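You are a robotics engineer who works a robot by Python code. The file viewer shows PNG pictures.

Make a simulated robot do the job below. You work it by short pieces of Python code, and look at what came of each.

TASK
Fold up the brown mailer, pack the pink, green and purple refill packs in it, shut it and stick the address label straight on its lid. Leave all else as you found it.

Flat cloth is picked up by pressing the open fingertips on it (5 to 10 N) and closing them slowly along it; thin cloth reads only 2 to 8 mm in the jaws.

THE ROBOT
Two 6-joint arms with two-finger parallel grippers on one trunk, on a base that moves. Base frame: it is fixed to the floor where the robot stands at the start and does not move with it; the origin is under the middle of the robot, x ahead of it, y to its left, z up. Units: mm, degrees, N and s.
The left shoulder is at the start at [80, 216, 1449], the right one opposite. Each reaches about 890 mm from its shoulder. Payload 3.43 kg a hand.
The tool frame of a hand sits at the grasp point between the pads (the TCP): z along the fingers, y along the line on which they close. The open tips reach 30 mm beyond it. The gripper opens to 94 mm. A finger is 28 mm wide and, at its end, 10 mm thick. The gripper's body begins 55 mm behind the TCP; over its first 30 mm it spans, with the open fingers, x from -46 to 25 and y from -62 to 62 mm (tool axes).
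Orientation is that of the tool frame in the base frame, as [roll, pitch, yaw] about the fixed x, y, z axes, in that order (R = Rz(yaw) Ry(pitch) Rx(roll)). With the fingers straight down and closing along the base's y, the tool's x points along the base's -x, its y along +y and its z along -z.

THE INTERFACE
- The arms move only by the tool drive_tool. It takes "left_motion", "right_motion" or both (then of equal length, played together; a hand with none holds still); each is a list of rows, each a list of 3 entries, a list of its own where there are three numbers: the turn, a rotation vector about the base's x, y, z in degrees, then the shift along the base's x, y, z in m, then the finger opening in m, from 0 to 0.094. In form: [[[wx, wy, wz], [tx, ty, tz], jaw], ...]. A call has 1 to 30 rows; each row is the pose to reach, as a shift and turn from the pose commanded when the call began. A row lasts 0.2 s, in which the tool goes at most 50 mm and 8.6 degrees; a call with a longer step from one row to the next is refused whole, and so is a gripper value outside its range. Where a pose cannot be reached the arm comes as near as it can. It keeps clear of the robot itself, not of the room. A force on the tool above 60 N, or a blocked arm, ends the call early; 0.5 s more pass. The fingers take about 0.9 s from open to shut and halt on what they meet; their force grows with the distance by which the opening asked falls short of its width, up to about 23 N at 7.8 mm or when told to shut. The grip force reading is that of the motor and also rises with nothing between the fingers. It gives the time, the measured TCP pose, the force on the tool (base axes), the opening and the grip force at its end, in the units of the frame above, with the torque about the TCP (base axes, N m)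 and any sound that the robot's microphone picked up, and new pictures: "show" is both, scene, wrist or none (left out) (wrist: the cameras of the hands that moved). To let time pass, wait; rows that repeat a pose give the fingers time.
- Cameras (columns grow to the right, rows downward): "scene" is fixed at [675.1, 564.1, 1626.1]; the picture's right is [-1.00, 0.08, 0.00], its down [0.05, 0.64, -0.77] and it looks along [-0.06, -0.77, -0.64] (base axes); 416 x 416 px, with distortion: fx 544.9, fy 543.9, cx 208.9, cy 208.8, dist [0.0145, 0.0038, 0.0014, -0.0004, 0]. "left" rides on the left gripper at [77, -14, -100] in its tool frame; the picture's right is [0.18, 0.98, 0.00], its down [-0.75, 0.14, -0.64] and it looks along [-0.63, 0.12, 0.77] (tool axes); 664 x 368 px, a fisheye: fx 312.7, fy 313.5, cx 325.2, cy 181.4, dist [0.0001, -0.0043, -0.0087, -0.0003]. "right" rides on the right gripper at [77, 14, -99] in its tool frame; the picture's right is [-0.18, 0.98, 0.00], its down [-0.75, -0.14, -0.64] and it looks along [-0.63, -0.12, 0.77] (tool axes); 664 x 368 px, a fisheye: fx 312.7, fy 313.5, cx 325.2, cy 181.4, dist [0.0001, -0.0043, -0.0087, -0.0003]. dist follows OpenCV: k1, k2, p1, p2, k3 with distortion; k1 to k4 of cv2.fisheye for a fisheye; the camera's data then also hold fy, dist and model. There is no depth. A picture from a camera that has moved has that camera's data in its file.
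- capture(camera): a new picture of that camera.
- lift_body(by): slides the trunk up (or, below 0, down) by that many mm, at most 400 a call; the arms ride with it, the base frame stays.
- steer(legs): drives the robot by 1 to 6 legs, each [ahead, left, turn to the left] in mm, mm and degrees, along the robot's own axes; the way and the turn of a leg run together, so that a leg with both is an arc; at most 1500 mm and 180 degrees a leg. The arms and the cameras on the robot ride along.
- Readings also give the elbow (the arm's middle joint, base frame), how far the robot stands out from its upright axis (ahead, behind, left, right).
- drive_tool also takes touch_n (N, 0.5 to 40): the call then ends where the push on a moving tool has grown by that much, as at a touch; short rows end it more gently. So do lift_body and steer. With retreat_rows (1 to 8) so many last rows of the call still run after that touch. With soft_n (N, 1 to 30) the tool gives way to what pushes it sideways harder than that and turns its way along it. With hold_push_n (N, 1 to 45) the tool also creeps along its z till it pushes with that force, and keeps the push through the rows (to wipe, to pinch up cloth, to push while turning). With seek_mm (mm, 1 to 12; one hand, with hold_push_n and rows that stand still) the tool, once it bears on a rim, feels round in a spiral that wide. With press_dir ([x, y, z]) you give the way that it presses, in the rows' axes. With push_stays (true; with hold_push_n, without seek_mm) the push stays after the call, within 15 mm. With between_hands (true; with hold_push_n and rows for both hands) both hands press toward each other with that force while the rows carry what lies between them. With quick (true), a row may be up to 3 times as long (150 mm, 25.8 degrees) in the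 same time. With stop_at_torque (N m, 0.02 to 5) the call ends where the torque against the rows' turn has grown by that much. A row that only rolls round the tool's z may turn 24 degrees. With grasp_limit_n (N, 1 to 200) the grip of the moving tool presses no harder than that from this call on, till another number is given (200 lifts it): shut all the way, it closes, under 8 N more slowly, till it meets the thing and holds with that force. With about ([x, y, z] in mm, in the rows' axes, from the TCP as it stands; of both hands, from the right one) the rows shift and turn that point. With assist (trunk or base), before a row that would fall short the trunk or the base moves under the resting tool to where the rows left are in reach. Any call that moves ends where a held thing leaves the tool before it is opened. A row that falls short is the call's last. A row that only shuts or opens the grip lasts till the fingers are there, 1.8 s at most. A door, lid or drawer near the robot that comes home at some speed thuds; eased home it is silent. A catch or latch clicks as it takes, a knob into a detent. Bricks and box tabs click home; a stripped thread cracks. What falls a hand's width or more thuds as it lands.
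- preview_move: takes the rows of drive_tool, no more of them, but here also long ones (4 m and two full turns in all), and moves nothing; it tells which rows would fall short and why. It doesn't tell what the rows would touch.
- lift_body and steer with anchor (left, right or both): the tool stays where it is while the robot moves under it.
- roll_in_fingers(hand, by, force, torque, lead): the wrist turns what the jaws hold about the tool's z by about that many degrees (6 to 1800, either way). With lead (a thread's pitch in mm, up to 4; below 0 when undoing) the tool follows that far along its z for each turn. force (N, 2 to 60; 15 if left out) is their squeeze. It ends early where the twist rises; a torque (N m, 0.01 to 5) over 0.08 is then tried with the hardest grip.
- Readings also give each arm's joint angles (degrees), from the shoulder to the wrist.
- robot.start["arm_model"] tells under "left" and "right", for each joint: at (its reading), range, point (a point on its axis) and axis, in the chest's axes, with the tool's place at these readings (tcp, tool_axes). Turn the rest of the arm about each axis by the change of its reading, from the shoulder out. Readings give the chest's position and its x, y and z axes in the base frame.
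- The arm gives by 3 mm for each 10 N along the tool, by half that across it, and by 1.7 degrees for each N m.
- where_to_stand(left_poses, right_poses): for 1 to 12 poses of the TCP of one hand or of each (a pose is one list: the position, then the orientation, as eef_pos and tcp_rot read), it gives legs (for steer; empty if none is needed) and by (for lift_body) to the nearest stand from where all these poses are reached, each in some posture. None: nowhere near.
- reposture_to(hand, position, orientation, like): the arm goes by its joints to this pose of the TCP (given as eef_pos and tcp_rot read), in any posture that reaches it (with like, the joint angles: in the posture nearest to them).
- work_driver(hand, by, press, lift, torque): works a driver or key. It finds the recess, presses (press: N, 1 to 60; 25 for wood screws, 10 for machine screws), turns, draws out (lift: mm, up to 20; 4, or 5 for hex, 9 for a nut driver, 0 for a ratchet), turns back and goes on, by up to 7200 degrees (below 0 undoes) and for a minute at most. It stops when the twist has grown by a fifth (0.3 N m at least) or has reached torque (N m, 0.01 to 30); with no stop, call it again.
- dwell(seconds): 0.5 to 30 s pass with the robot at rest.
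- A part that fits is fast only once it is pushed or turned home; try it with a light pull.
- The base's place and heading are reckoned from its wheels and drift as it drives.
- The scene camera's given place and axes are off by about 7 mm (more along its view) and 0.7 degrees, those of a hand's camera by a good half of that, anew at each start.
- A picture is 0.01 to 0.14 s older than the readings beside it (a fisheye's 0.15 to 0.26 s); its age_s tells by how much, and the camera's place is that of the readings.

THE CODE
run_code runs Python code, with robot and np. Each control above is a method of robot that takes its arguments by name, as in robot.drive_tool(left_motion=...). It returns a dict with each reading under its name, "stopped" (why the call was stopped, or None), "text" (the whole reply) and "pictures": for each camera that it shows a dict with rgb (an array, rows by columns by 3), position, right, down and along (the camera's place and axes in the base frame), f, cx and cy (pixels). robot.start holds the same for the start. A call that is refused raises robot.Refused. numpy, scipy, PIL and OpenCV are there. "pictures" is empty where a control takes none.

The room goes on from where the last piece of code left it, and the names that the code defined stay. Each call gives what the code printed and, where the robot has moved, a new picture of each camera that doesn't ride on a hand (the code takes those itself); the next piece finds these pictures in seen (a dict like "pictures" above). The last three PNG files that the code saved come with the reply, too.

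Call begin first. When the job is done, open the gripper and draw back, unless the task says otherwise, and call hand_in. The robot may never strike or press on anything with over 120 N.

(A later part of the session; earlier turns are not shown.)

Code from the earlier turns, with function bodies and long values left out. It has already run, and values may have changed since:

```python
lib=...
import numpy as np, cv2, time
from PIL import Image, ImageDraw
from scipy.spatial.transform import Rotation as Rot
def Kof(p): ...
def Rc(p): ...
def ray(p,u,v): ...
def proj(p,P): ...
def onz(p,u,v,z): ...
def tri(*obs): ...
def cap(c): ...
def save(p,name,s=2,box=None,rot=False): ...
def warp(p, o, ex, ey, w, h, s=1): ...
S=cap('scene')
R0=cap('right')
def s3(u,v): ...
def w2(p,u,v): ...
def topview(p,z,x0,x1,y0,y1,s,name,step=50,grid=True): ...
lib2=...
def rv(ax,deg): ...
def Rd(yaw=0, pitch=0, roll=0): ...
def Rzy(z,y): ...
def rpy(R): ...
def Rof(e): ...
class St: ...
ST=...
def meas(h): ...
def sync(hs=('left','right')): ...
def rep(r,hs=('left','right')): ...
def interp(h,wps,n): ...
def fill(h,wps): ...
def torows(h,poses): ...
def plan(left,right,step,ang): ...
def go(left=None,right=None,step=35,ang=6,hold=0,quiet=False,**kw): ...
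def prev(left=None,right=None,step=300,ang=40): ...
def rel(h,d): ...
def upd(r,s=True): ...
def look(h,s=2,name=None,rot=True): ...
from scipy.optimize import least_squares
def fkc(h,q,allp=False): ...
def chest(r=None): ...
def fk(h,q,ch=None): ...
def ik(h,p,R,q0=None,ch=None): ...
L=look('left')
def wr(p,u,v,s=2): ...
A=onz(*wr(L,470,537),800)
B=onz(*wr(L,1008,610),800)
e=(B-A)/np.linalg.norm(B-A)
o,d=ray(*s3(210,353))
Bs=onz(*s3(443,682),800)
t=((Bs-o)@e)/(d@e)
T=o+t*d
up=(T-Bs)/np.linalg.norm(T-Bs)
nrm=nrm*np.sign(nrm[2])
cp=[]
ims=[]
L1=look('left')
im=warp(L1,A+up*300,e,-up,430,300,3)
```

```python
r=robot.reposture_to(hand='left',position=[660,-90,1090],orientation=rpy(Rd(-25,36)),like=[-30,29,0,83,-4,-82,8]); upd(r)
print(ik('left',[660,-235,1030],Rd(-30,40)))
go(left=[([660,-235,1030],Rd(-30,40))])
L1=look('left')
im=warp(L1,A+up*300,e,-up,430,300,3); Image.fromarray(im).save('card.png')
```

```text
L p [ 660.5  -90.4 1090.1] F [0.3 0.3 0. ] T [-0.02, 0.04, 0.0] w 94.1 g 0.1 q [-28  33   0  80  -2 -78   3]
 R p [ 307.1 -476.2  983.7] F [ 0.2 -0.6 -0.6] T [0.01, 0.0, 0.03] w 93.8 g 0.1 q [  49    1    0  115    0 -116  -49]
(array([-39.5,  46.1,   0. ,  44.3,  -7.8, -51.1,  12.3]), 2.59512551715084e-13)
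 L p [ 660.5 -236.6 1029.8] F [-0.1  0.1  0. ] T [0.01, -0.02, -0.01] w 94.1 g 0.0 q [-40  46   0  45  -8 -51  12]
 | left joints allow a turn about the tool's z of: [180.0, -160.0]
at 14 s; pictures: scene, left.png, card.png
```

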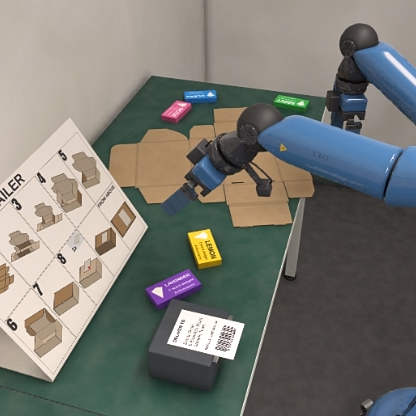

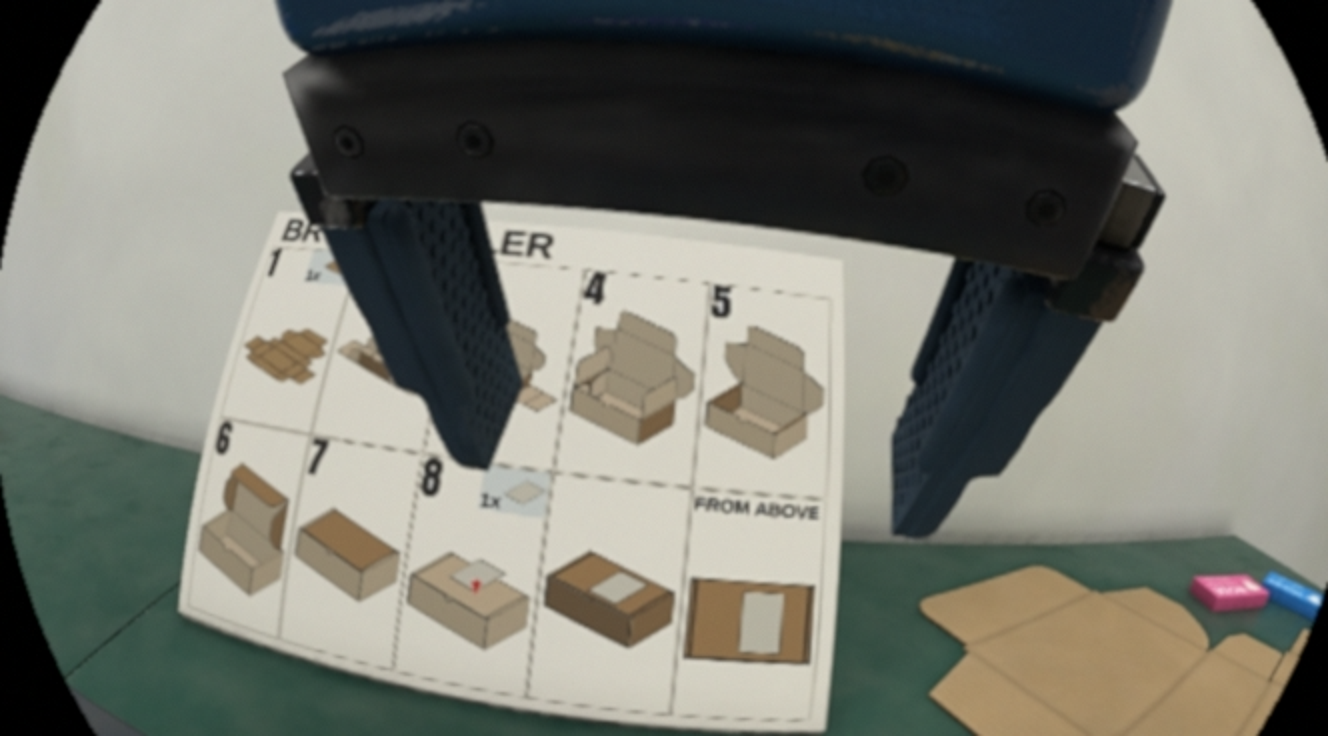

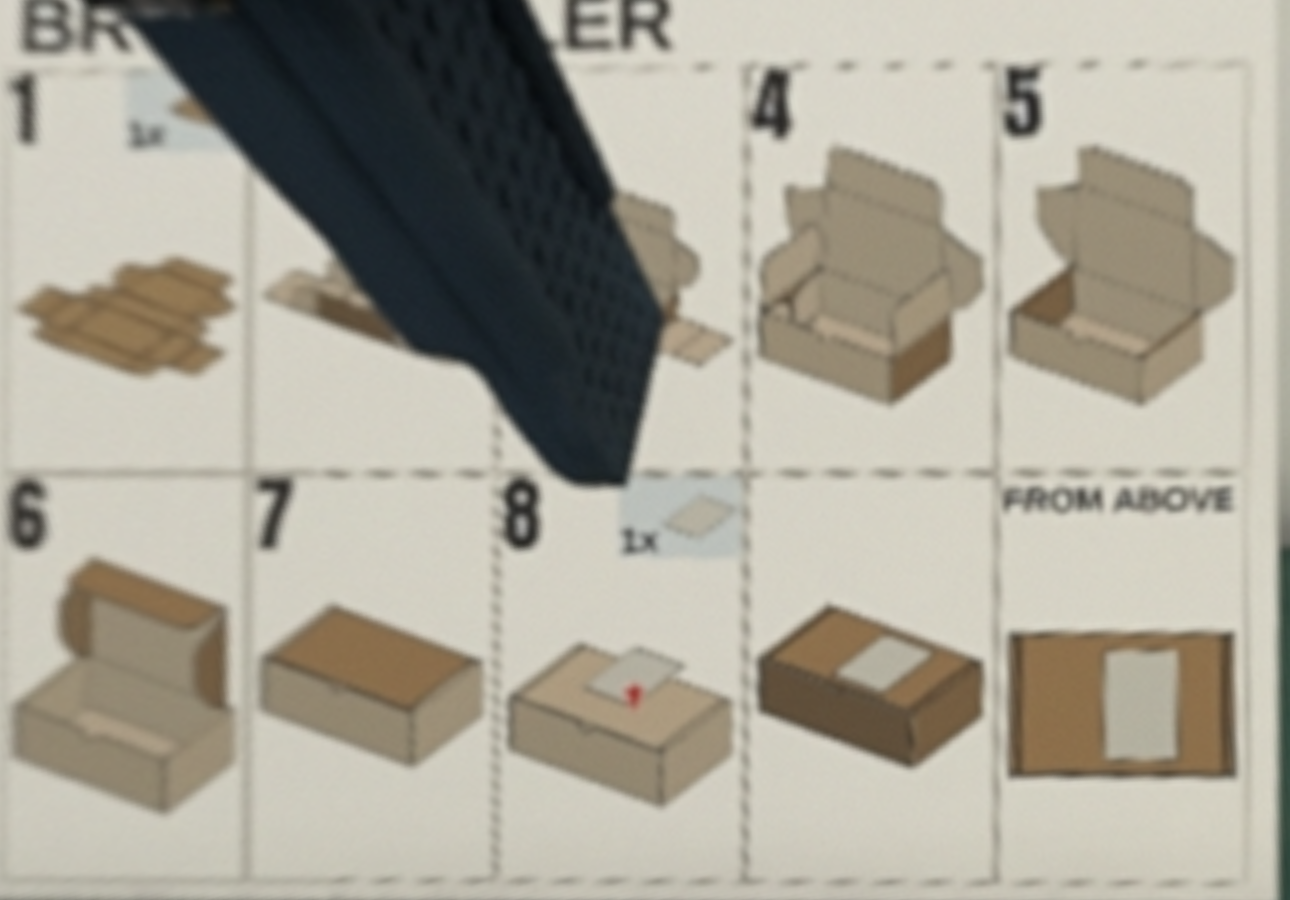

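```python
go(left=[([560,-100,1040],Rd(-20,25)),([430,150,1000],Rd(0,10))])
for n,uv in {'base1':(935,545),'base2':(1240,590),'leg':(870,835)}.items(): print(n,onz(*s3(*uv),0))
for n,uv in {'foot':(368,20),'foot2':(978,125),'foot3':(1235,242),'wallbase':(110,10),'wallbase2':(120,140)}.items(): print(n,onz(*w2(R0,*uv),0))
print(ST.r['stands out'])
go(right=([330,-440,1000],Rd(-60,15)))
Rr=look('right')
go(right=([380,-300,1000],Rd(0,10)))
print(ST.r['stands out'])
```

```text
L p [ 429.8  150.4 1000.1] F [-0.2  0.  -0.2] T [-0.01, 0.01, -0.02] w 94.1 g 0.1 q [ -12   -2    0  121   -2 -109   11]
 | left joints allow a turn about the tool's z of: [180.0, -160.0]
base1 [   -1.5 -1567.5     0. ]
base2 [ -461.1 -1411.4     0. ]
leg [ 231.3 -928.5    0. ]
foot [ 259.6 -979.7    0. ]
foot2 [653.4  95.1   0. ]
foot3 [ 991.1 1016.     0. ]
wallbase [  -46.9 -1587.1     0. ]
wallbase2 [  247.6 -1711.5     0. ]
[465.0, 333.0, 304.0, 539.0]
 R p [ 329.7 -441.3 1000. ] F [-0.6  0.1 -0.8] T [-0.01, -0.01, -0.03] w 93.8 g 0.1 q [  39   -8    0  126   -5 -104   19]
 | right joints allow a turn about the tool's z of: [150.0, -190.0]
 R p [ 380.8 -299.1 1001.2] F [-0.4  0.6  0.1] T [0.02, -0.02, 0.02] w 93.8 g 0.0 q [  18   -9    0  128    3 -109  -16]
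 | right joints allow a turn about the tool's z of: [180.0, -150.0]
[465.0, 333.0, 304.0, 362.0]
at 23 s; pictures: scene, right.png
```

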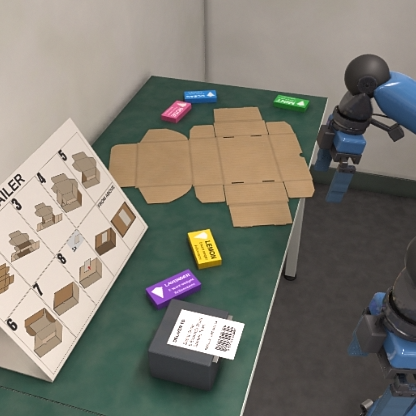

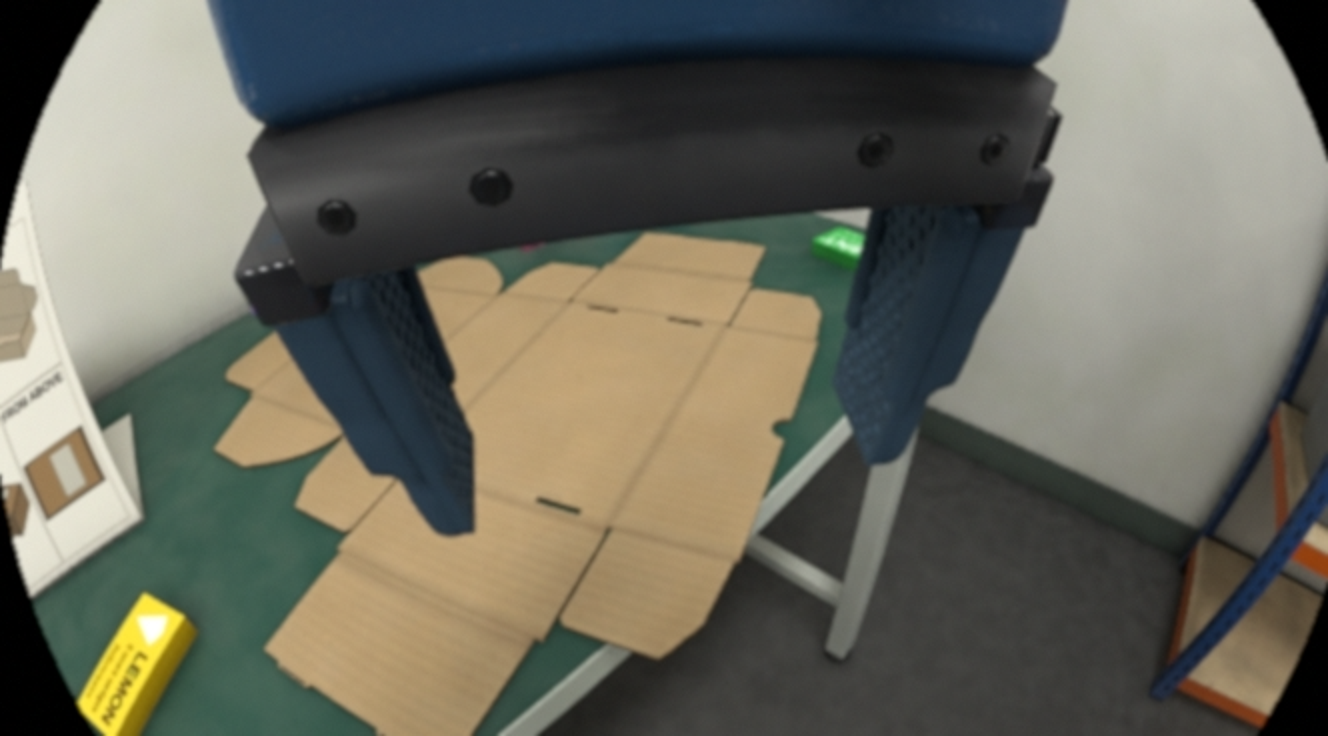

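```python
print(onz(*wr(Rr,1160,693),0),onz(*wr(Rr,838,657),0),onz(*wr(Rr,1195,560),0))
q,e_=ik('right',[300,-380,980],Rd(-140,5)); print(q,e_)
go(right=([300,-380,980],Rd(-135,8)),ang=8)
Rr=look('right')
```

```text
[-464.5 -970.     0. ] [ 247.7 -964.1    0. ] [ -640.9 -1354.2     0. ]
[  33.1  -10.3    0.   124.9   -5.3 -115.   104.6] 4.134704190385465
 OFF right 5.7 8.0
 R p [ 304.2 -376.1  979.9] F [-0.3  0.   0.2] T [0.02, -0.02, 0.01] w 93.8 g 0.1 q [  30  -10    0  125   -9 -115   94]
 | right hand out of reach, approached as far as the arm can: row 17 (row 17: joint 5 at its end (1 is at the shoulder); short by 6.0 mm and 8.0 degrees)
 | right joints allow a turn about the tool's z of: [70.0, -260.0]
at 26 s; pictures: scene, right.png
```

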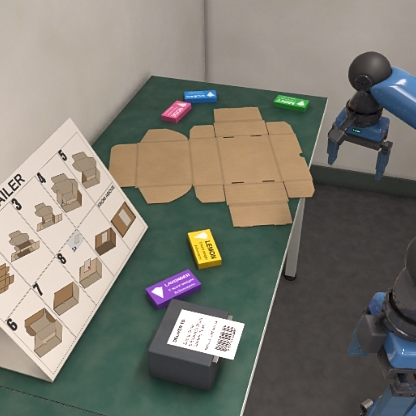

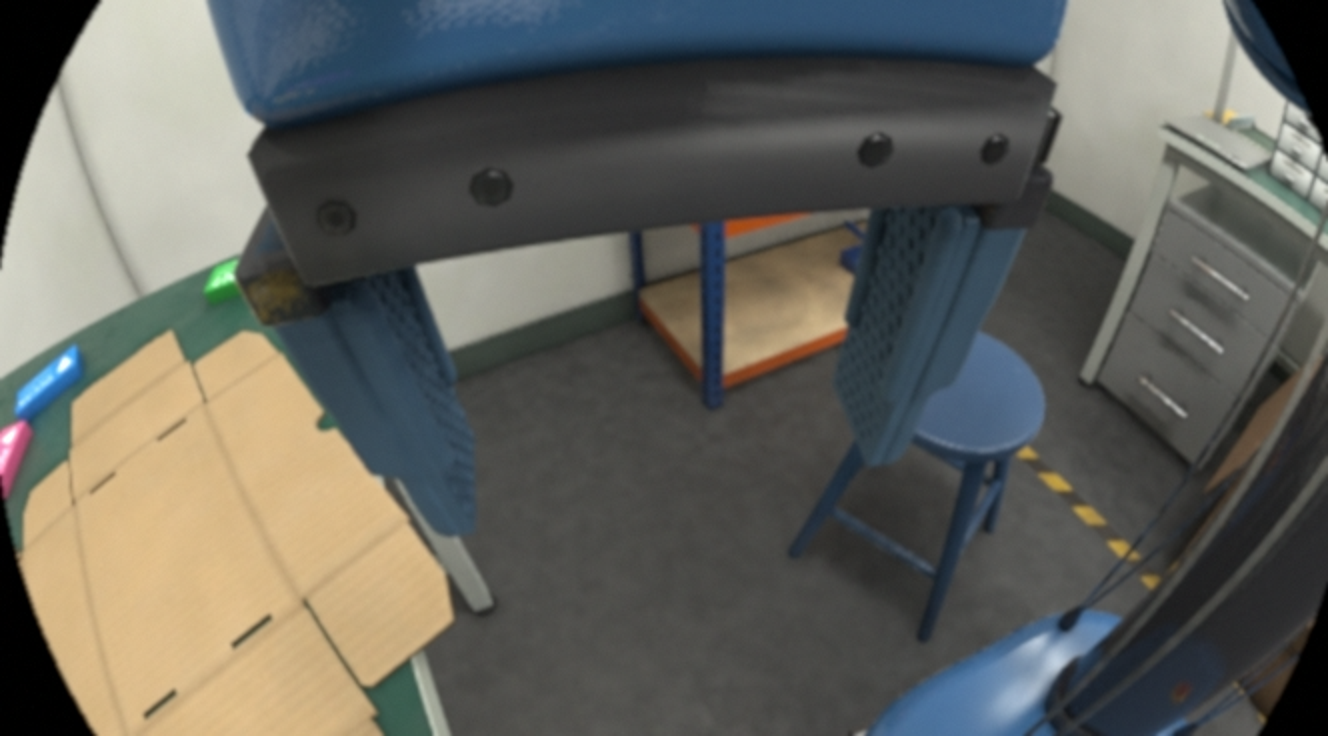

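```python
for uv in [(795,555),(923,638),(990,531),(712,406),(482,610)]: print(onz(*wr(Rr,*uv),0))
im1=topview(Rr,0,-1200,500,-1500,300,0.45,None,200)
go(right=([330,-330,930],Rd(-180,0)),ang=8)
Rr2=look('right')
im2=topview(Rr2,0,-1200,500,-1500,300,0.45,None,200)
Image.fromarray(np.hstack([np.array(im1),np.array(im2)])).save('floor.png')
```

```text
[-232.2 -594.6    0. ]
[-231.9 -291.4    0. ]
[-537.9 -286.7    0. ]
[-442.  -987.7    0. ]
[ 268.8 -960.6    0. ]
 R p [ 330.1 -330.7  930.2] F [ 0.1  0.  -0.2] T [0.02, -0.04, -0.02] w 93.8 g 0.2 q [  25  -12    0  118    0 -106  156]
 | right joints allow a turn about the tool's z of: [10.0, -320.0]
at 28 s; pictures: scene, right.png, floor.png
```

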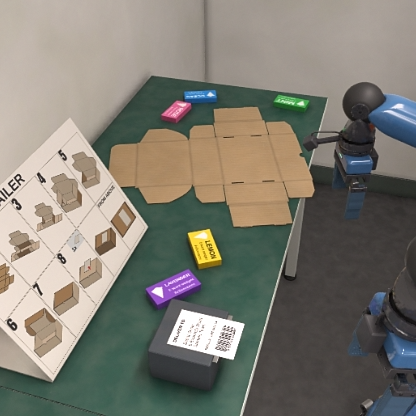

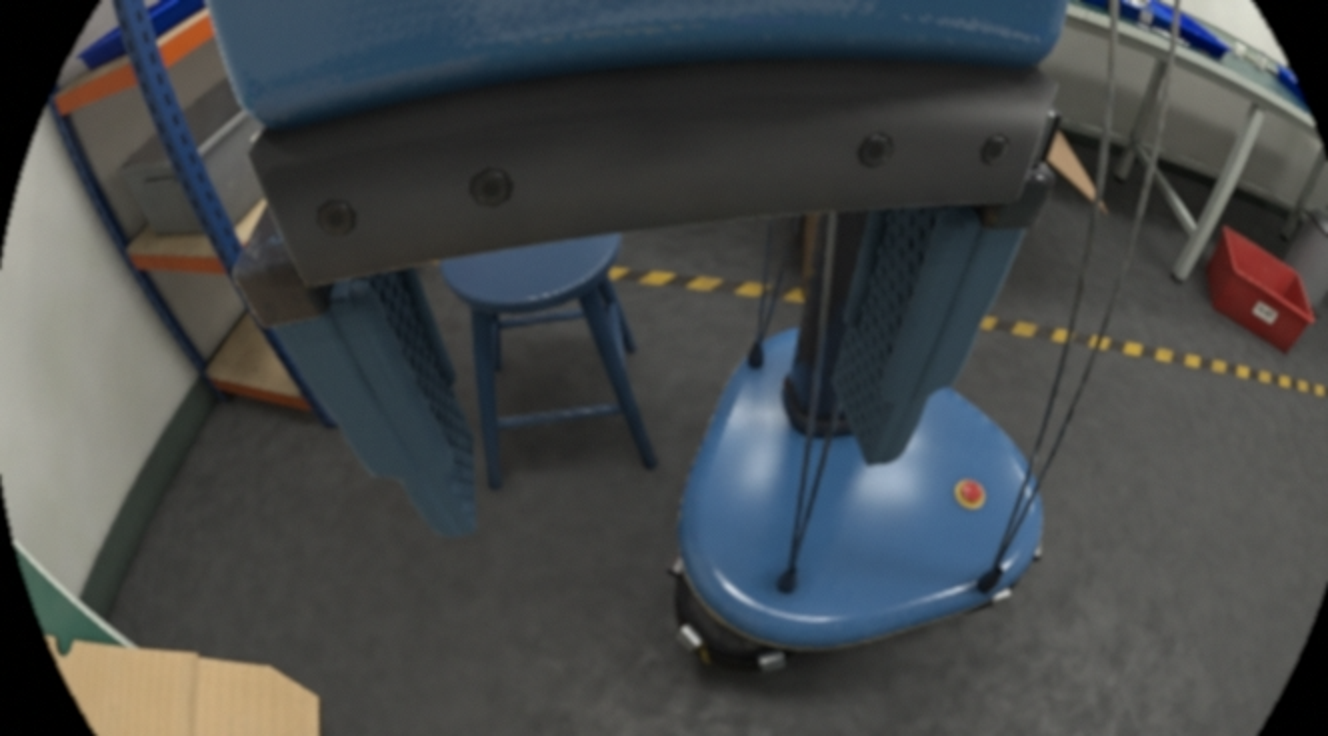

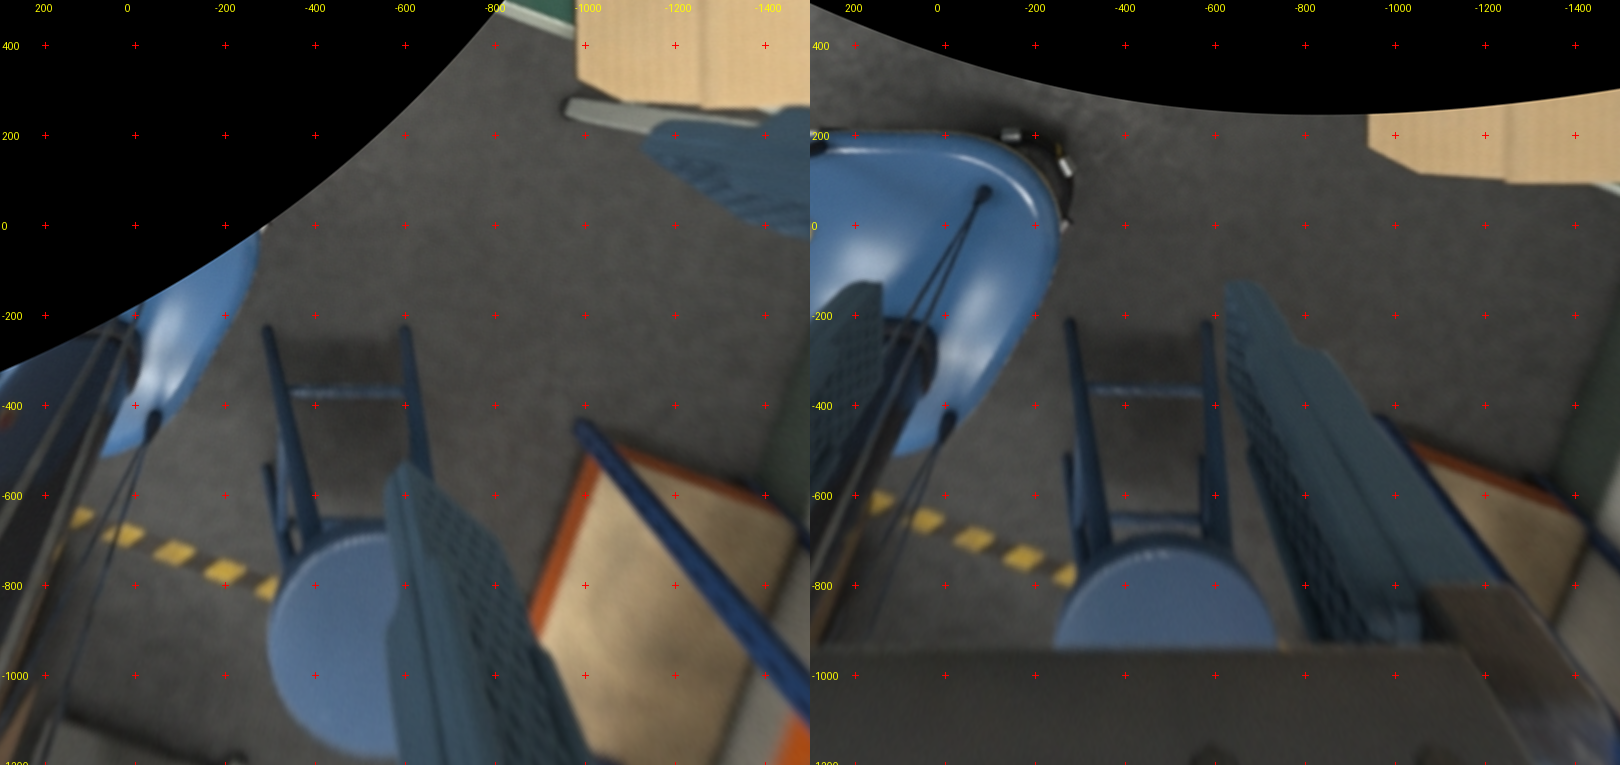

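```python
go(right=([400,-220,1000],Rd(0,10)),ang=8)
lib4=r'''
YW=-21.0
RW=rv([0,0,1],YW)   # work -> base
if 'ROBOT' not in globals(): ROBOT=robot
def picW(p):
    p=dict(p)
    for k in ('position','right','down','along'): p[k]=RW.T@np.array(p[k],float)
    return p
def toW(r):
    r=dict(r)
    for h in ('left','right'):
        for k in ('_eef_pos','_contact_force','_wrist_torque','_elbow'):
            if h+k in r: r[h+k]=RW.T@np.array(r[h+k],float)
        if h+'_tcp_rot' in r: r[h+'_tcp_rot']=rpy(RW.T@Rof(r[h+'_tcp_rot']))
    if 'chest position' in r:
        r['chest position']=RW.T@np.array(r['chest position'],float); r['chest axes']=np.array(r['chest axes'],float)@RW
    r['pictures']={k:picW(v) for k,v in r.get('pictures',{}).items()}
    return r
def vb(v): return [float(a) for a in RW@np.array(v,float)]
class Wrap:
    start=ROBOT.start; Refused=ROBOT.Refused
    def _a(s,kw):
        kw=dict(kw)
        for k in ('left_motion','right_motion'):
            if k in kw: kw[k]=[[vb(a),vb(b),j] for a,b,j in kw[k]]
        for k in ('press_dir','about','position'):
            if k in kw: kw[k]=vb(kw[k])
        if 'orientation' in kw: kw['orientation']=rpy(RW@Rof(kw['orientation']))
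        return kw
    def __getattr__(s,n):
        return lambda **kw: toW(getattr(ROBOT,n)(**s._a(kw)))
rb=Wrap()
'''
open('lib4.py','w').write(lib4); exec(lib4)
lib=lib.replace('robot.capture','rb.capture'); lib2=lib2.replace('robot.drive_tool','rb.drive_tool').replace('robot.preview_move','rb.preview_move')
exec(lib); exec(lib2)
r=rb.steer(legs=[[250,-20,0],[0,0,-21]]); upd(r); print(r['robot x, y, heading'],r['chest position'],r['chest axes'])
```

```text
R p [ 400.8 -220.6  998.6] F [-0.2 -0.1 -0.5] T [-0.03, 0.0, 0.02] w 93.8 g 0.0 q [   1   -8    0  126    0 -108   -1]
 | right joints allow a turn about the tool's z of: [170.0, -170.0]
 L p [ 671.4  226.7 1000.4] F [ 0.7 -0.1  0.4] T [0.0, 0.02, 0.0] w 94.1 g 0.1 q [ -12   -2    0  121   -2 -109   11]
 R p [ 644.3 -144.5  999.5] F [-0.9 -0.5  0. ] T [0.01, 0.01, 0.01] w 93.8 g 0.0 q [   1   -8    0  126    0 -108   -1]
[250.2, -18.1, -20.5] [ 242.7   71.8 1446.6] [[ 1.  0.  0.]
 [-0.  1. -0.]
 [ 0.  0.  1.]]
at 37 s; pictures: scene
```

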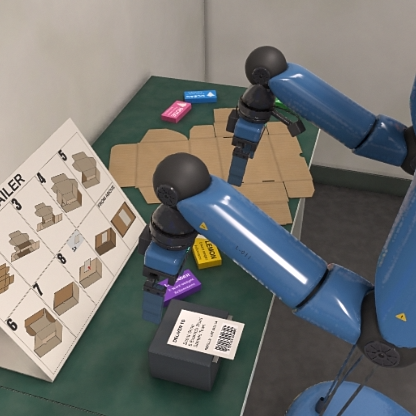

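```python
r=rb.steer(legs=[[72,0,-0.5],[0,-482,0]]); upd(r); print(r['robot x, y, heading'],r['chest position'])
Lp=look('left'); Rp=look('right')
```

```text
L p [ 739.8 -260.8  999.8] F [-0.2  0.5  1.2] T [-0.01, -0.01, 0.0] w 94.1 g 0.0 q [ -12   -2    0  121   -2 -109   11]
 R p [ 711.6 -632.4  998.8] F [-0.1  1.  -1.3] T [-0.02, 0.02, -0.02] w 93.8 g 0.0 q [   1   -8    0  126    0 -108   -1]
[142.2, -497.6, -21.1] [ 311.7 -411.3 1445.1]
at 41 s; pictures: scene, left.png, right.png
```

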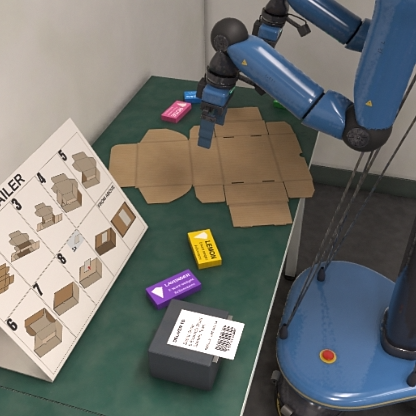

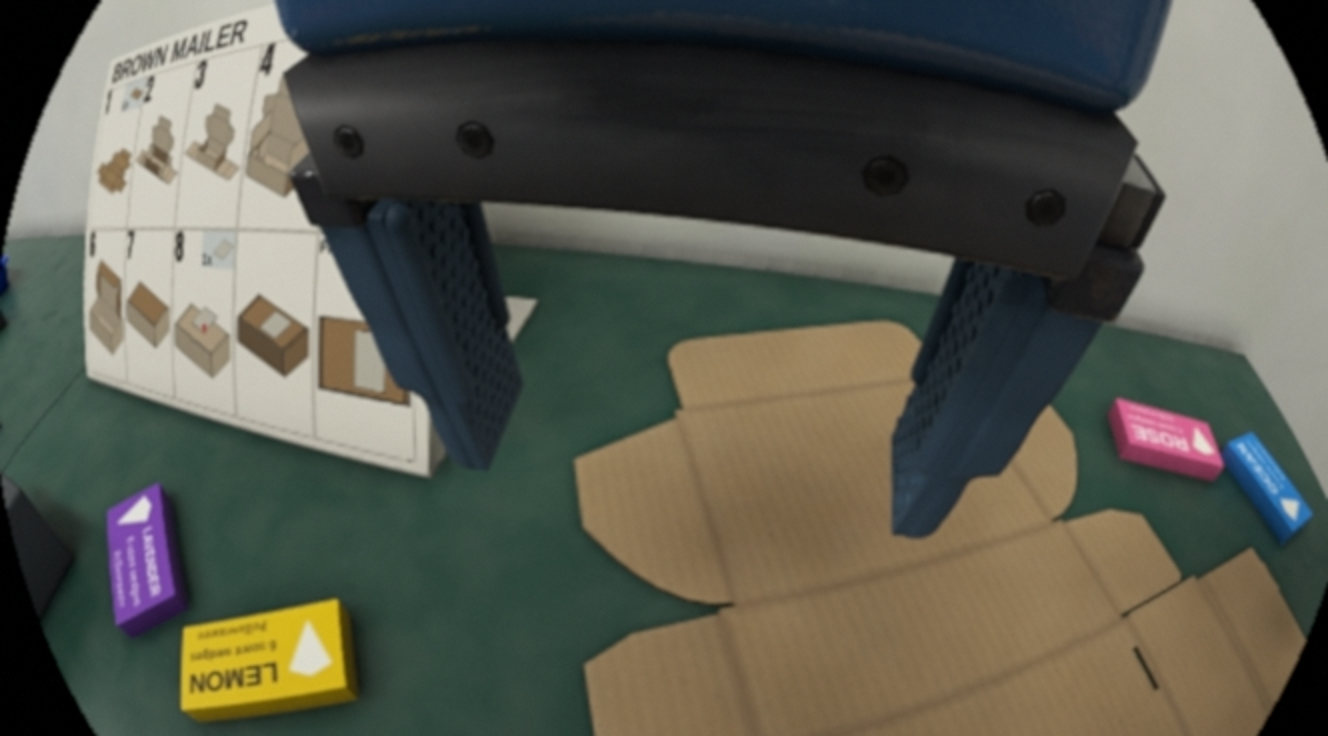

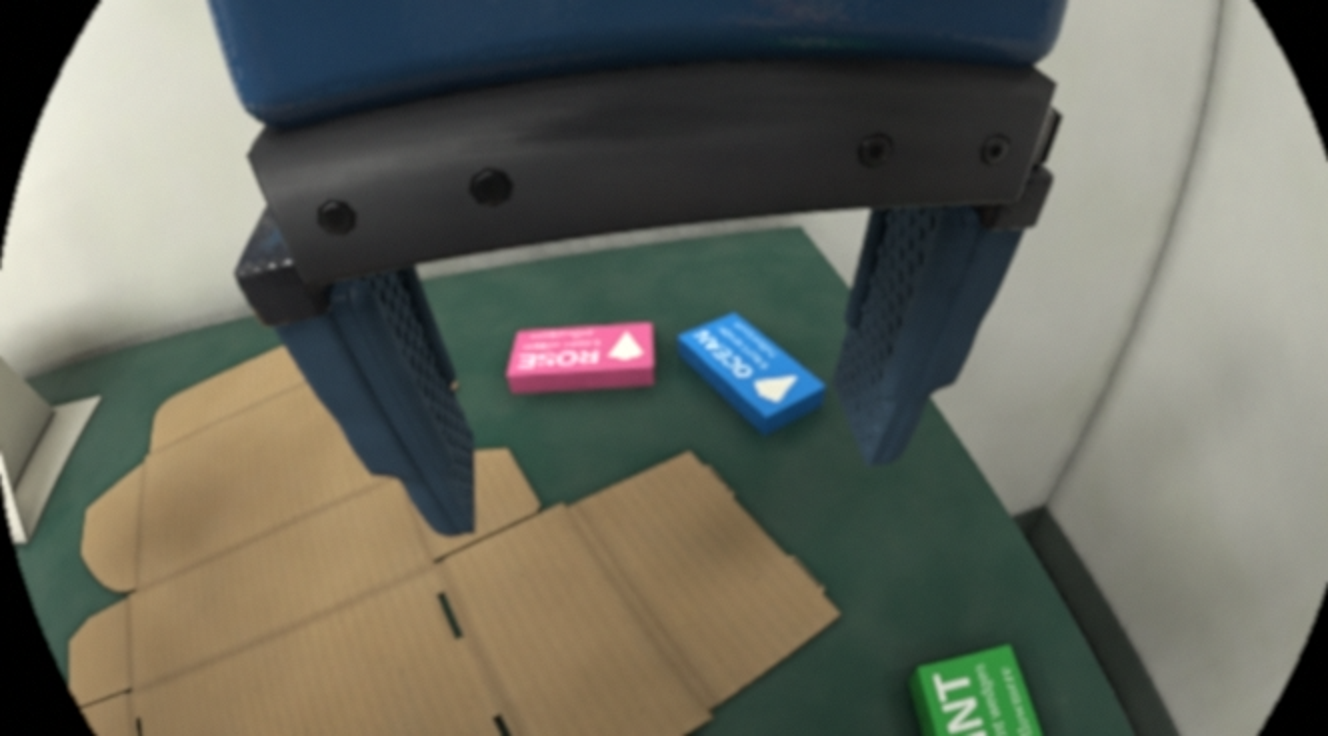

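```python
SW=picW(S)
a=topview(SW,797,450,1130,-850,50,1.0,None,50)
b=topview(Lp,800,450,1130,-850,50,1.0,None,50)
c=topview(Rp,800,450,1130,-850,50,1.0,None,50)
a.save('top.png'); Image.fromarray(np.hstack([np.array(b),np.array(c)])).save('top2.png')
```

```text
at 41 s; pictures: top.png, top2.png
```

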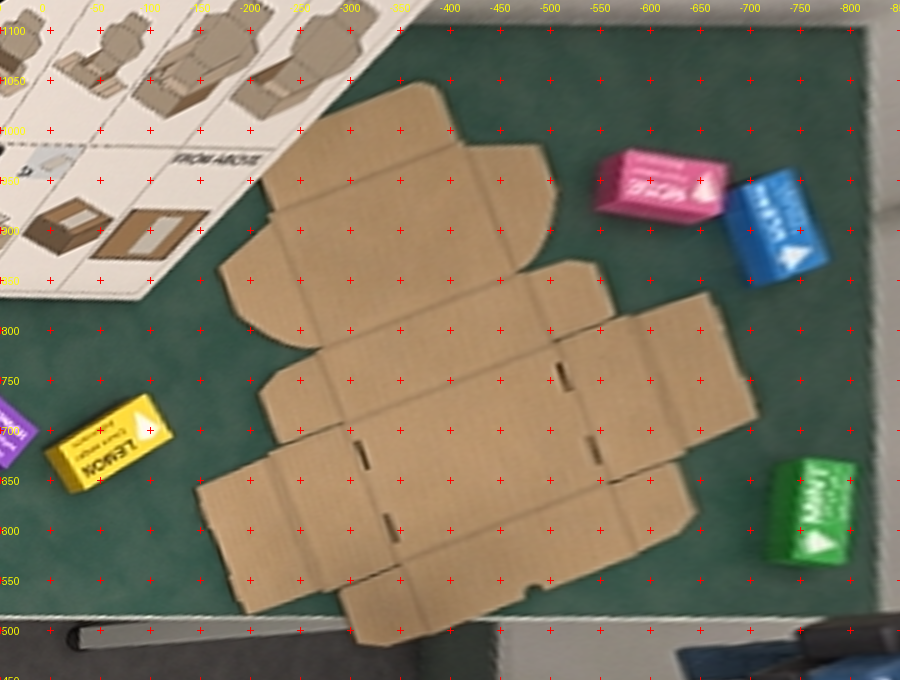

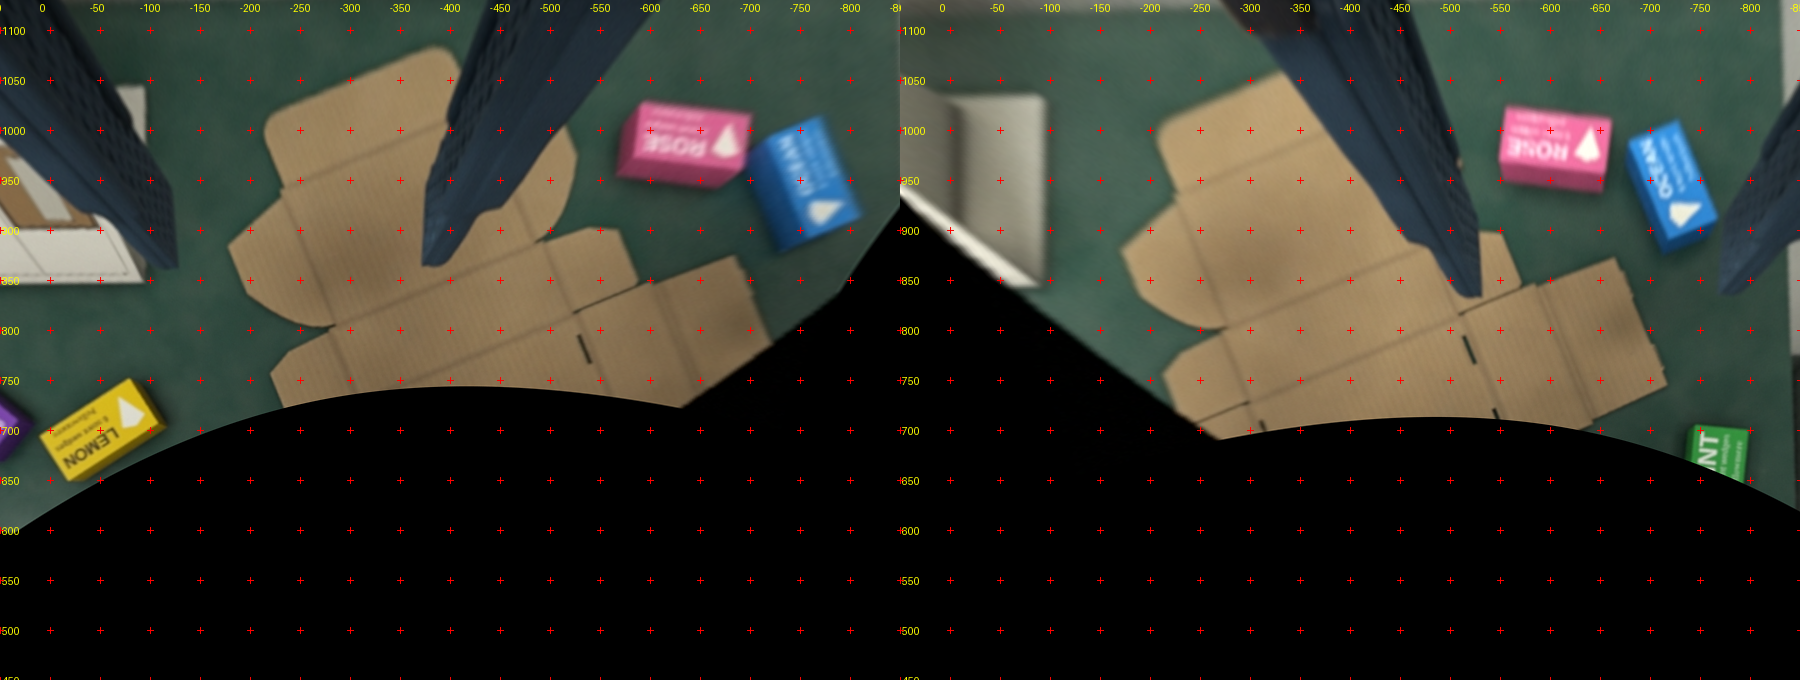

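```python
go(left=([750,-170,900],Rd(),0),right=([580,-685,900],Rd(),0),hold=2)
for h in ('left','right'):
    go(**{h:(rel(h,[0,0,-35]),)},quiet=True)
    go(**{h:(rel(h,[0,0,-50]),)},step=2,touch_n=3)
    r=rb.dwell(seconds=0.6); print(r[h+'_eef_pos'],r[h+'_contact_force'],r[h+'_tcp_rot'])
    go(**{h:(rel(h,[0,0,40]),)},quiet=True)
Lp=look('left')
```

```text
L p [ 750.5 -170.9  899.3] F [ 0.6 -0.7  0.7] T [-0.04, 0.01, -0.03] w 0.0 g 16.3 q [   4    1    0  100    0 -100   -4]
 R p [ 579.2 -684.7  900.2] F [-0.9  0.6 -0.3] T [0.01, -0.01, 0.02] w 0.2 g 18.1 q [ 17 -26   0 123   0 -97 -17]
 | left_mean force: [0.18, -0.07, -0.16]
 | right_mean force: [-0.31, -0.11, -0.44]
 | left joints allow a turn about the tool's z of: [160.0, -170.0]
 | right joints allow a turn about the tool's z of: [190.0, -150.0]
 L p [ 749.1 -172.1  830.4] F [-0.5  0.4  0.6] T [0.03, -0.01, -0.04] w 0.0 g 16.1 q [  4   1   0  86   0 -88  -4]
 STOPPED: stopped in row 20 (left hand): the force on the tool changed by as much as was asked; the commanded pose now lies on the row's line, as far along as the tool got
 | left joints allow a turn about the tool's z of: [160.0, -170.0]
 | stopped in row 20 (left hand): the force on the tool changed by as much as was asked; the commanded pose now lies on the row's line, as far along as the tool got
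[ 749.1 -172.1  830.4] [-0.3  0.1  0.1] [180.0, 0.0, 179.9]
 R p [ 579.1 -685.6  829.8] F [-0.1 -0.   1. ] T [0.03, 0.0, -0.01] w 0.2 g 17.9 q [ 17 -24   0 109   0 -85 -17]
 STOPPED: stopped in row 20 (right hand): the force on the tool changed by as much as was asked; the commanded pose now lies on the row's line, as far along as the tool got
 | right joints allow a turn about the tool's z of: [190.0, -150.0]
 | stopped in row 20 (right hand): the force on the tool changed by as much as was asked; the commanded pose now lies on the row's line, as far along as the tool got
[ 579.1 -685.6  829.8] [0.5 0.3 1.6] [-179.9, -0.09999999999999377, -179.9]
at 56 s; pictures: scene, left.png
```

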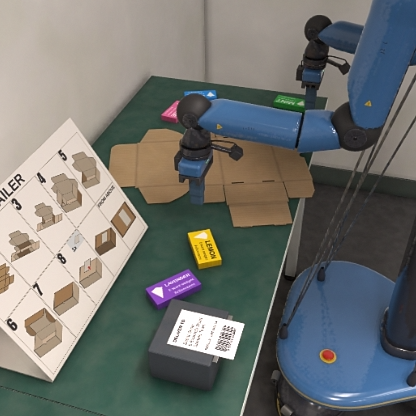

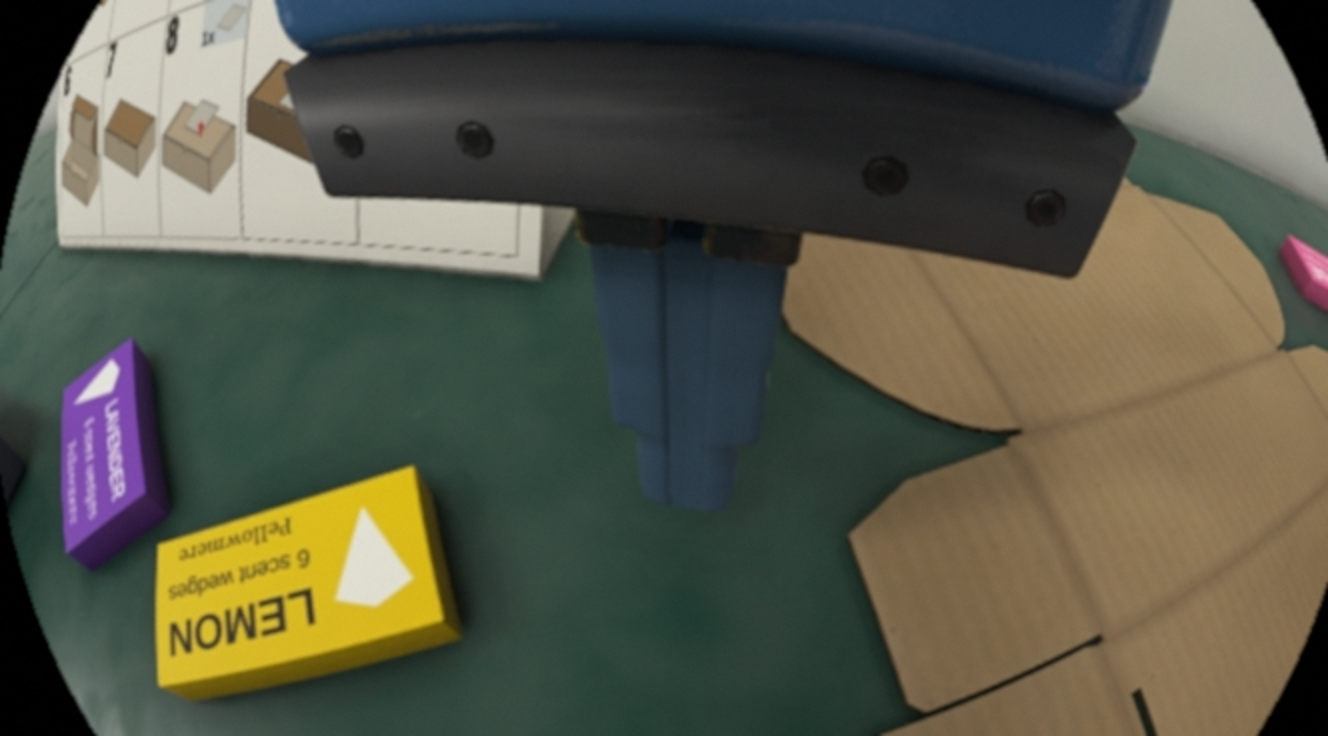

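```python
lib5=r'''
def chk(left=None,right=None,step=25,ang=6,verbose=True):
    P=plan(left,right,step,ang); ok=True
    for h in P:
        q=np.array(ST.r[h+'_joint angles'],float); worst=0; qs=[]
        for i,(p,R,j) in enumerate(P[h]):
            q2,e=ik(h,p,R,q); 
            if e>1.0 or q2[3]<12 or np.abs(q2-q).max()>30:
                ok=False
                if verbose: print(' chk',h,'row',i,'of',len(P[h]),np.round(p),'err',round(e,1),np.round(q2))
                break
            q=q2
    return ok
def sgo(left=None,right=None,**kw):
    if not chk(left,right): raise RuntimeError('not reachable')
    r=go(left=left,right=right,**kw)
    if not ST.ok and 'touch_n' not in kw: raise RuntimeError('move fell short')
    return r
'''
open('lib5.py','w').write(lib5); exec(lib5)
lib2=lib2.replace("and l.strip(): print(' |',l)","and l.strip() and 'joints allow' not in l and not l.startswith('stopped'): print(' |',l)").replace("print(' STOPPED:',r['stopped'])","print(' STOPPED:',r['stopped'][:110])")
exec(lib2)
sgo(left=([700,-150,960],Rd(),94),right=([640,-740,960],Rd(),94),quiet=True)
V={'left':[],'right':[]}
for p,y in [([620,-260,950],-20),([720,-220,930],-80),([820,-300,960],-120),([720,-330,900],-30),([620,-380,950],20),([640,-330,900],-60)]:
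    w=(p,Rd(y,0))
    if chk(left=w):
        go(left=w,ang=8,hold=1,quiet=True); V['left'].append(cap('left'))
sgo(left=([680,-120,960],Rd()),quiet=True,ang=8)
for p,y in [([620,-560,950],20),([720,-620,930],80),([820,-560,960],120),([720,-500,900],30),([620,-440,950],-20),([640,-520,900],60)]:
    w=(p,Rd(y,0))
    if chk(right=w):
        go(right=w,ang=8,hold=1,quiet=True); V['right'].append(cap('right'))
sgo(right=([680,-700,960],Rd()),quiet=True,ang=8)
print(len(V['left']),len(V['right']))
ims=[np.array(topview(p,802,480,1100,-750,-130,0.6,None,100)) for h in V for p in V[h]]
while len(ims)<12: ims.append(ims[0]*0)
Image.fromarray(np.vstack([np.hstack(ims[i:i+4]) for i in (0,4,8)])).save('top.png')
```

```text
6 6
at 86 s; pictures: scene, top.png
```

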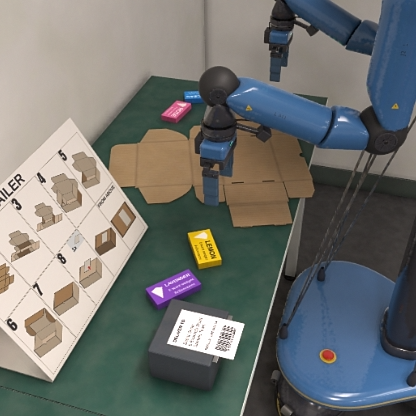

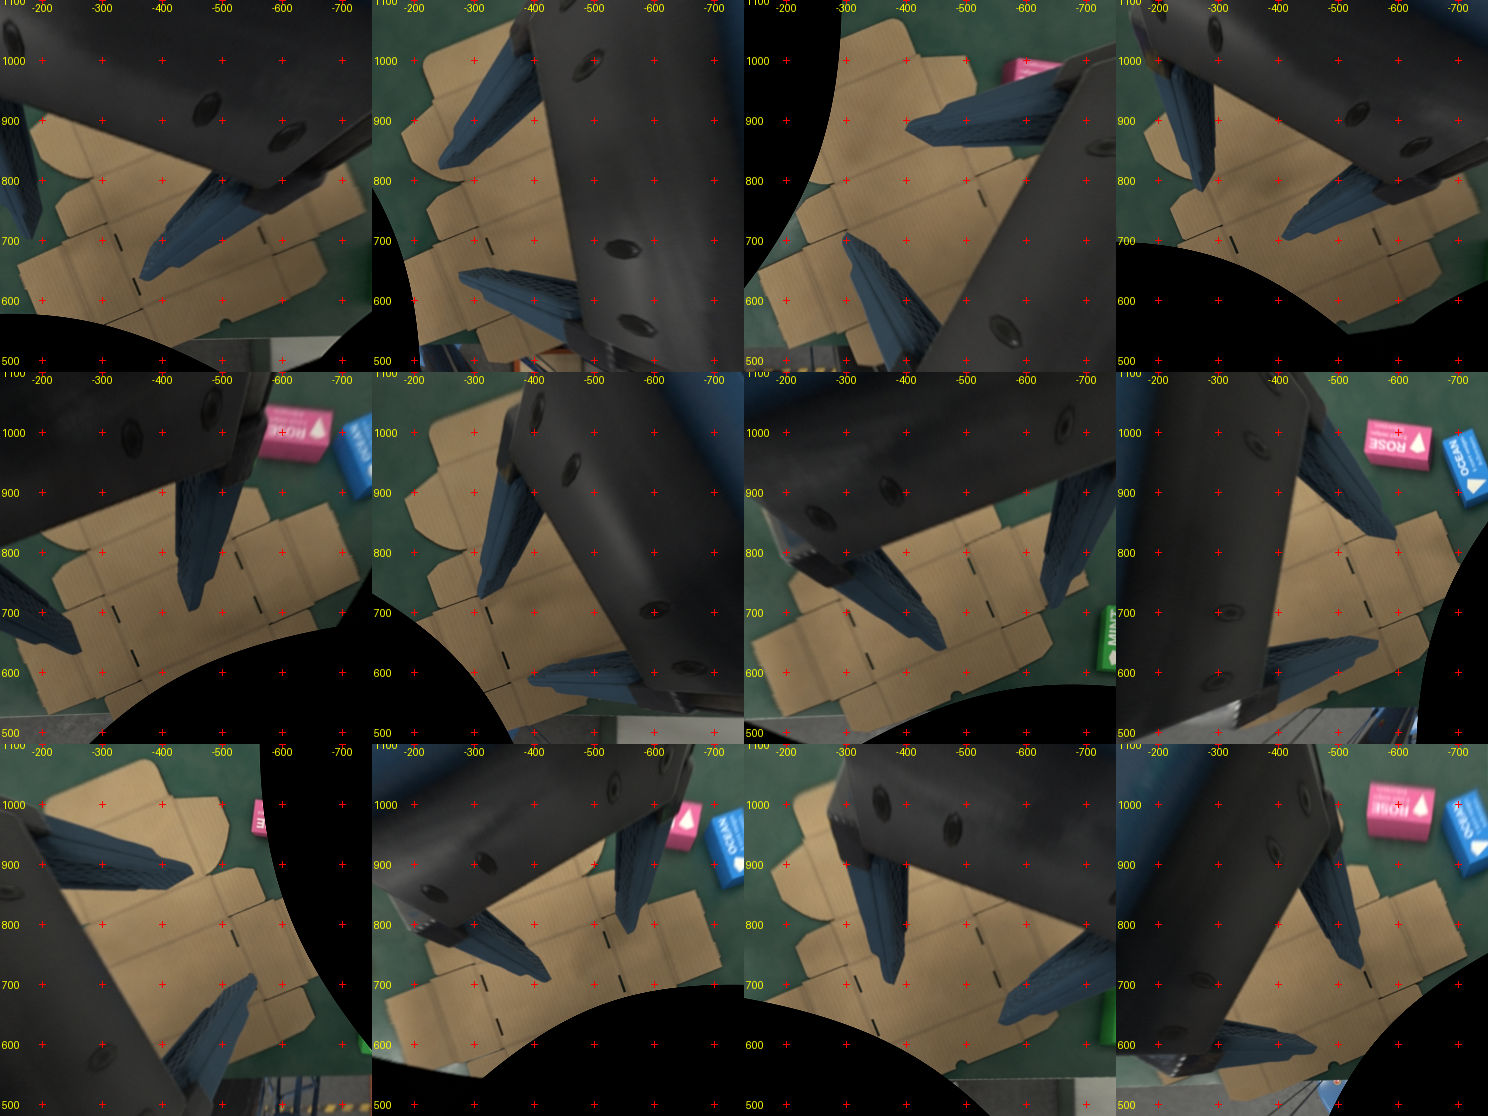

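```python
polys={'left':[(280,0),(285,75),(292,175),(300,215),(325,230),(398,385),(425,398),(455,462),(490,472),(524,385),(510,320),(485,205),(700,218),(950,258),(912,385),(890,440),(892,535),(930,540),(968,480),(1005,476),(1098,322),(1140,290),(1165,195),(1135,140),(1170,0)],
'right':[(208,0),(250,155),(235,272),(262,325),(280,330),(370,472),(400,482),(440,535),(477,535),(475,435),(455,380),(418,268),(870,212),(845,330),(833,380),(865,466),(900,462),(935,398),(958,385),(1022,230),(1045,222),(1060,120),(1068,0)]}
MASK={}
for h in polys:
    m=np.zeros((368,664),np.uint8); cv2.fillPoly(m,[np.array([(663-u/2,367-v/2) for u,v in polys[h]],np.int32)],255)
    m=255-cv2.dilate(m,np.ones((5,5),np.uint8))
    yy,xx=np.mgrid[:368,:664]; m[np.hypot(xx-328,yy-182)>320]=0; m[:2]=0
    MASK[h]=m
def corr(p,x):
    p=dict(p); R=Rc(p); R2=R@Rot.from_rotvec(np.radians(x[3:6])).as_matrix()
    p['position']=np.array(p['position'])+R@x[:3]; p['right'],p['down'],p['along']=R2.T
    return p
def patch(p,h,c,w=18,s=2,z=802):
    o=[c[0]+w,c[1]+w,z]
    im=warp(p,o,[0,-1,0],[-1,0,0],2*w,2*w,s).astype(np.float32)
    m=warp(dict(p,rgb=MASK[h]),o,[0,-1,0],[-1,0,0],2*w,2*w,s)
    g=im[...,0]/np.percentile(im[...,0],85)
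    return g,m.min()>200
feats=[(690,-320),(617,-350),(779,-523),(706,-552),(660,-157),(535,-207),(865,-670),(740,-720),(755,-220),(880,-178),(802,-275),(562,-492),(640,-655),(893,-555),(1010,-500),(838,-572),(693,-635),(580,-355),(560,-297),(885,-480),(935,-233),(505,-325),(690,-238)]
views=[(h,p) for h in V for p in V[h]]
X={'left':np.zeros(6),'right':np.zeros(6)}; F=np.array(feats,float)
for it in range(3):
    obs=[]
    for k,c in enumerate(F):
        cand=[]
        for i,(h,p) in enumerate(views):
            pc=corr(p,X[h]); g,ok=patch(pc,h,c,w=22 if it==0 else 17)
            d=np.array([c[0],c[1],802])-pc['position']; res=np.linalg.norm(d)**2/abs(d[2])
            if ok and res<620: cand.append((res,i,g))
        cand.sort(key=lambda t:t[0])
        if len(cand)<2: continue
        m=20 if it==0 else 8
        T=cv2.GaussianBlur(cand[0][2],(0,0),1.5)[m:-m,m:-m]
        for res,i,g in cand:
            s=cv2.matchTemplate(cv2.GaussianBlur(g,(0,0),1.0),T,cv2.TM_CCOEFF_NORMED); a,b=np.unravel_index(s.argmax(),s.shape)
            if s.max()<0.8 or a in(0,2*m) or b in (0,2*m): continue
            da=0.5*(s[a-1,b]-s[a+1,b])/(s[a-1,b]-2*s[a,b]+s[a+1,b]); db=0.5*(s[a,b-1]-s[a,b+1])/(s[a,b-1]-2*s[a,b]+s[a,b+1])
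            P=[c[0]-(a+da-m)/2,c[1]-(b+db-m)/2,802]
            h,p=views[i]; obs.append((k,i,proj(corr(p,X[h]),P)))
    def res(x):
        Xs={'left':x[:6],'right':x[6:12]}; Fs=x[12:].reshape(-1,2); pcs=[corr(p,Xs[h]) for h,p in views]
        r=[proj(pcs[i],[*Fs[k],802])-uv for k,i,uv in obs]
        return np.r_[np.concatenate(r),x[:12]/np.array([4,4,4,.4,.4,.4]*2)*0.5,(Fs-F).ravel()*0.001]
    s=least_squares(res,np.r_[X['left'],X['right'],F.ravel()],loss='soft_l1',f_scale=0.7)
    X={'left':s.x[:6],'right':s.x[6:12]}; F=s.x[12:].reshape(-1,2)
    print(len(obs),'rms px',np.sqrt(np.mean(s.fun[:2*len(obs)]**2)).round(2),[round(a,2) for a in s.x[:12]])
```

```text
code19:18: RuntimeWarning: invalid value encountered in divide
  g=im[...,0]/np.percentile(im[...,0],85)
code19:18: RuntimeWarning: divide by zero encountered in divide
  g=im[...,0]/np.percentile(im[...,0],85)
36 rms px 1.79 [np.float64(3.82), np.float64(-1.28), np.float64(8.37), np.float64(0.08), np.float64(-0.15), np.float64(0.36), np.float64(-6.14), np.float64(-4.41), np.float64(-3.03), np.float64(-0.59), np.float64(0.7), np.float64(-0.02)]
38 rms px 1.08 [np.float64(3.28), np.float64(0.91), np.float64(8.46), np.float64(0.51), np.float64(-0.09), np.float64(0.16), np.float64(-3.74), np.float64(-3.41), np.float64(-1.14), np.float64(-0.22), np.float64(0.17), np.float64(0.09)]
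36 rms px 0.87 [np.float64(2.17), np.float64(1.31), np.float64(9.23), np.float64(0.61), np.float64(0.06), np.float64(0.46), np.float64(-0.77), np.float64(-0.82), np.float64(0.54), np.float64(0.29), np.float64(-0.28), np.float64(0.44)]
at 86 s; pictures: none, as the robot has not moved
```

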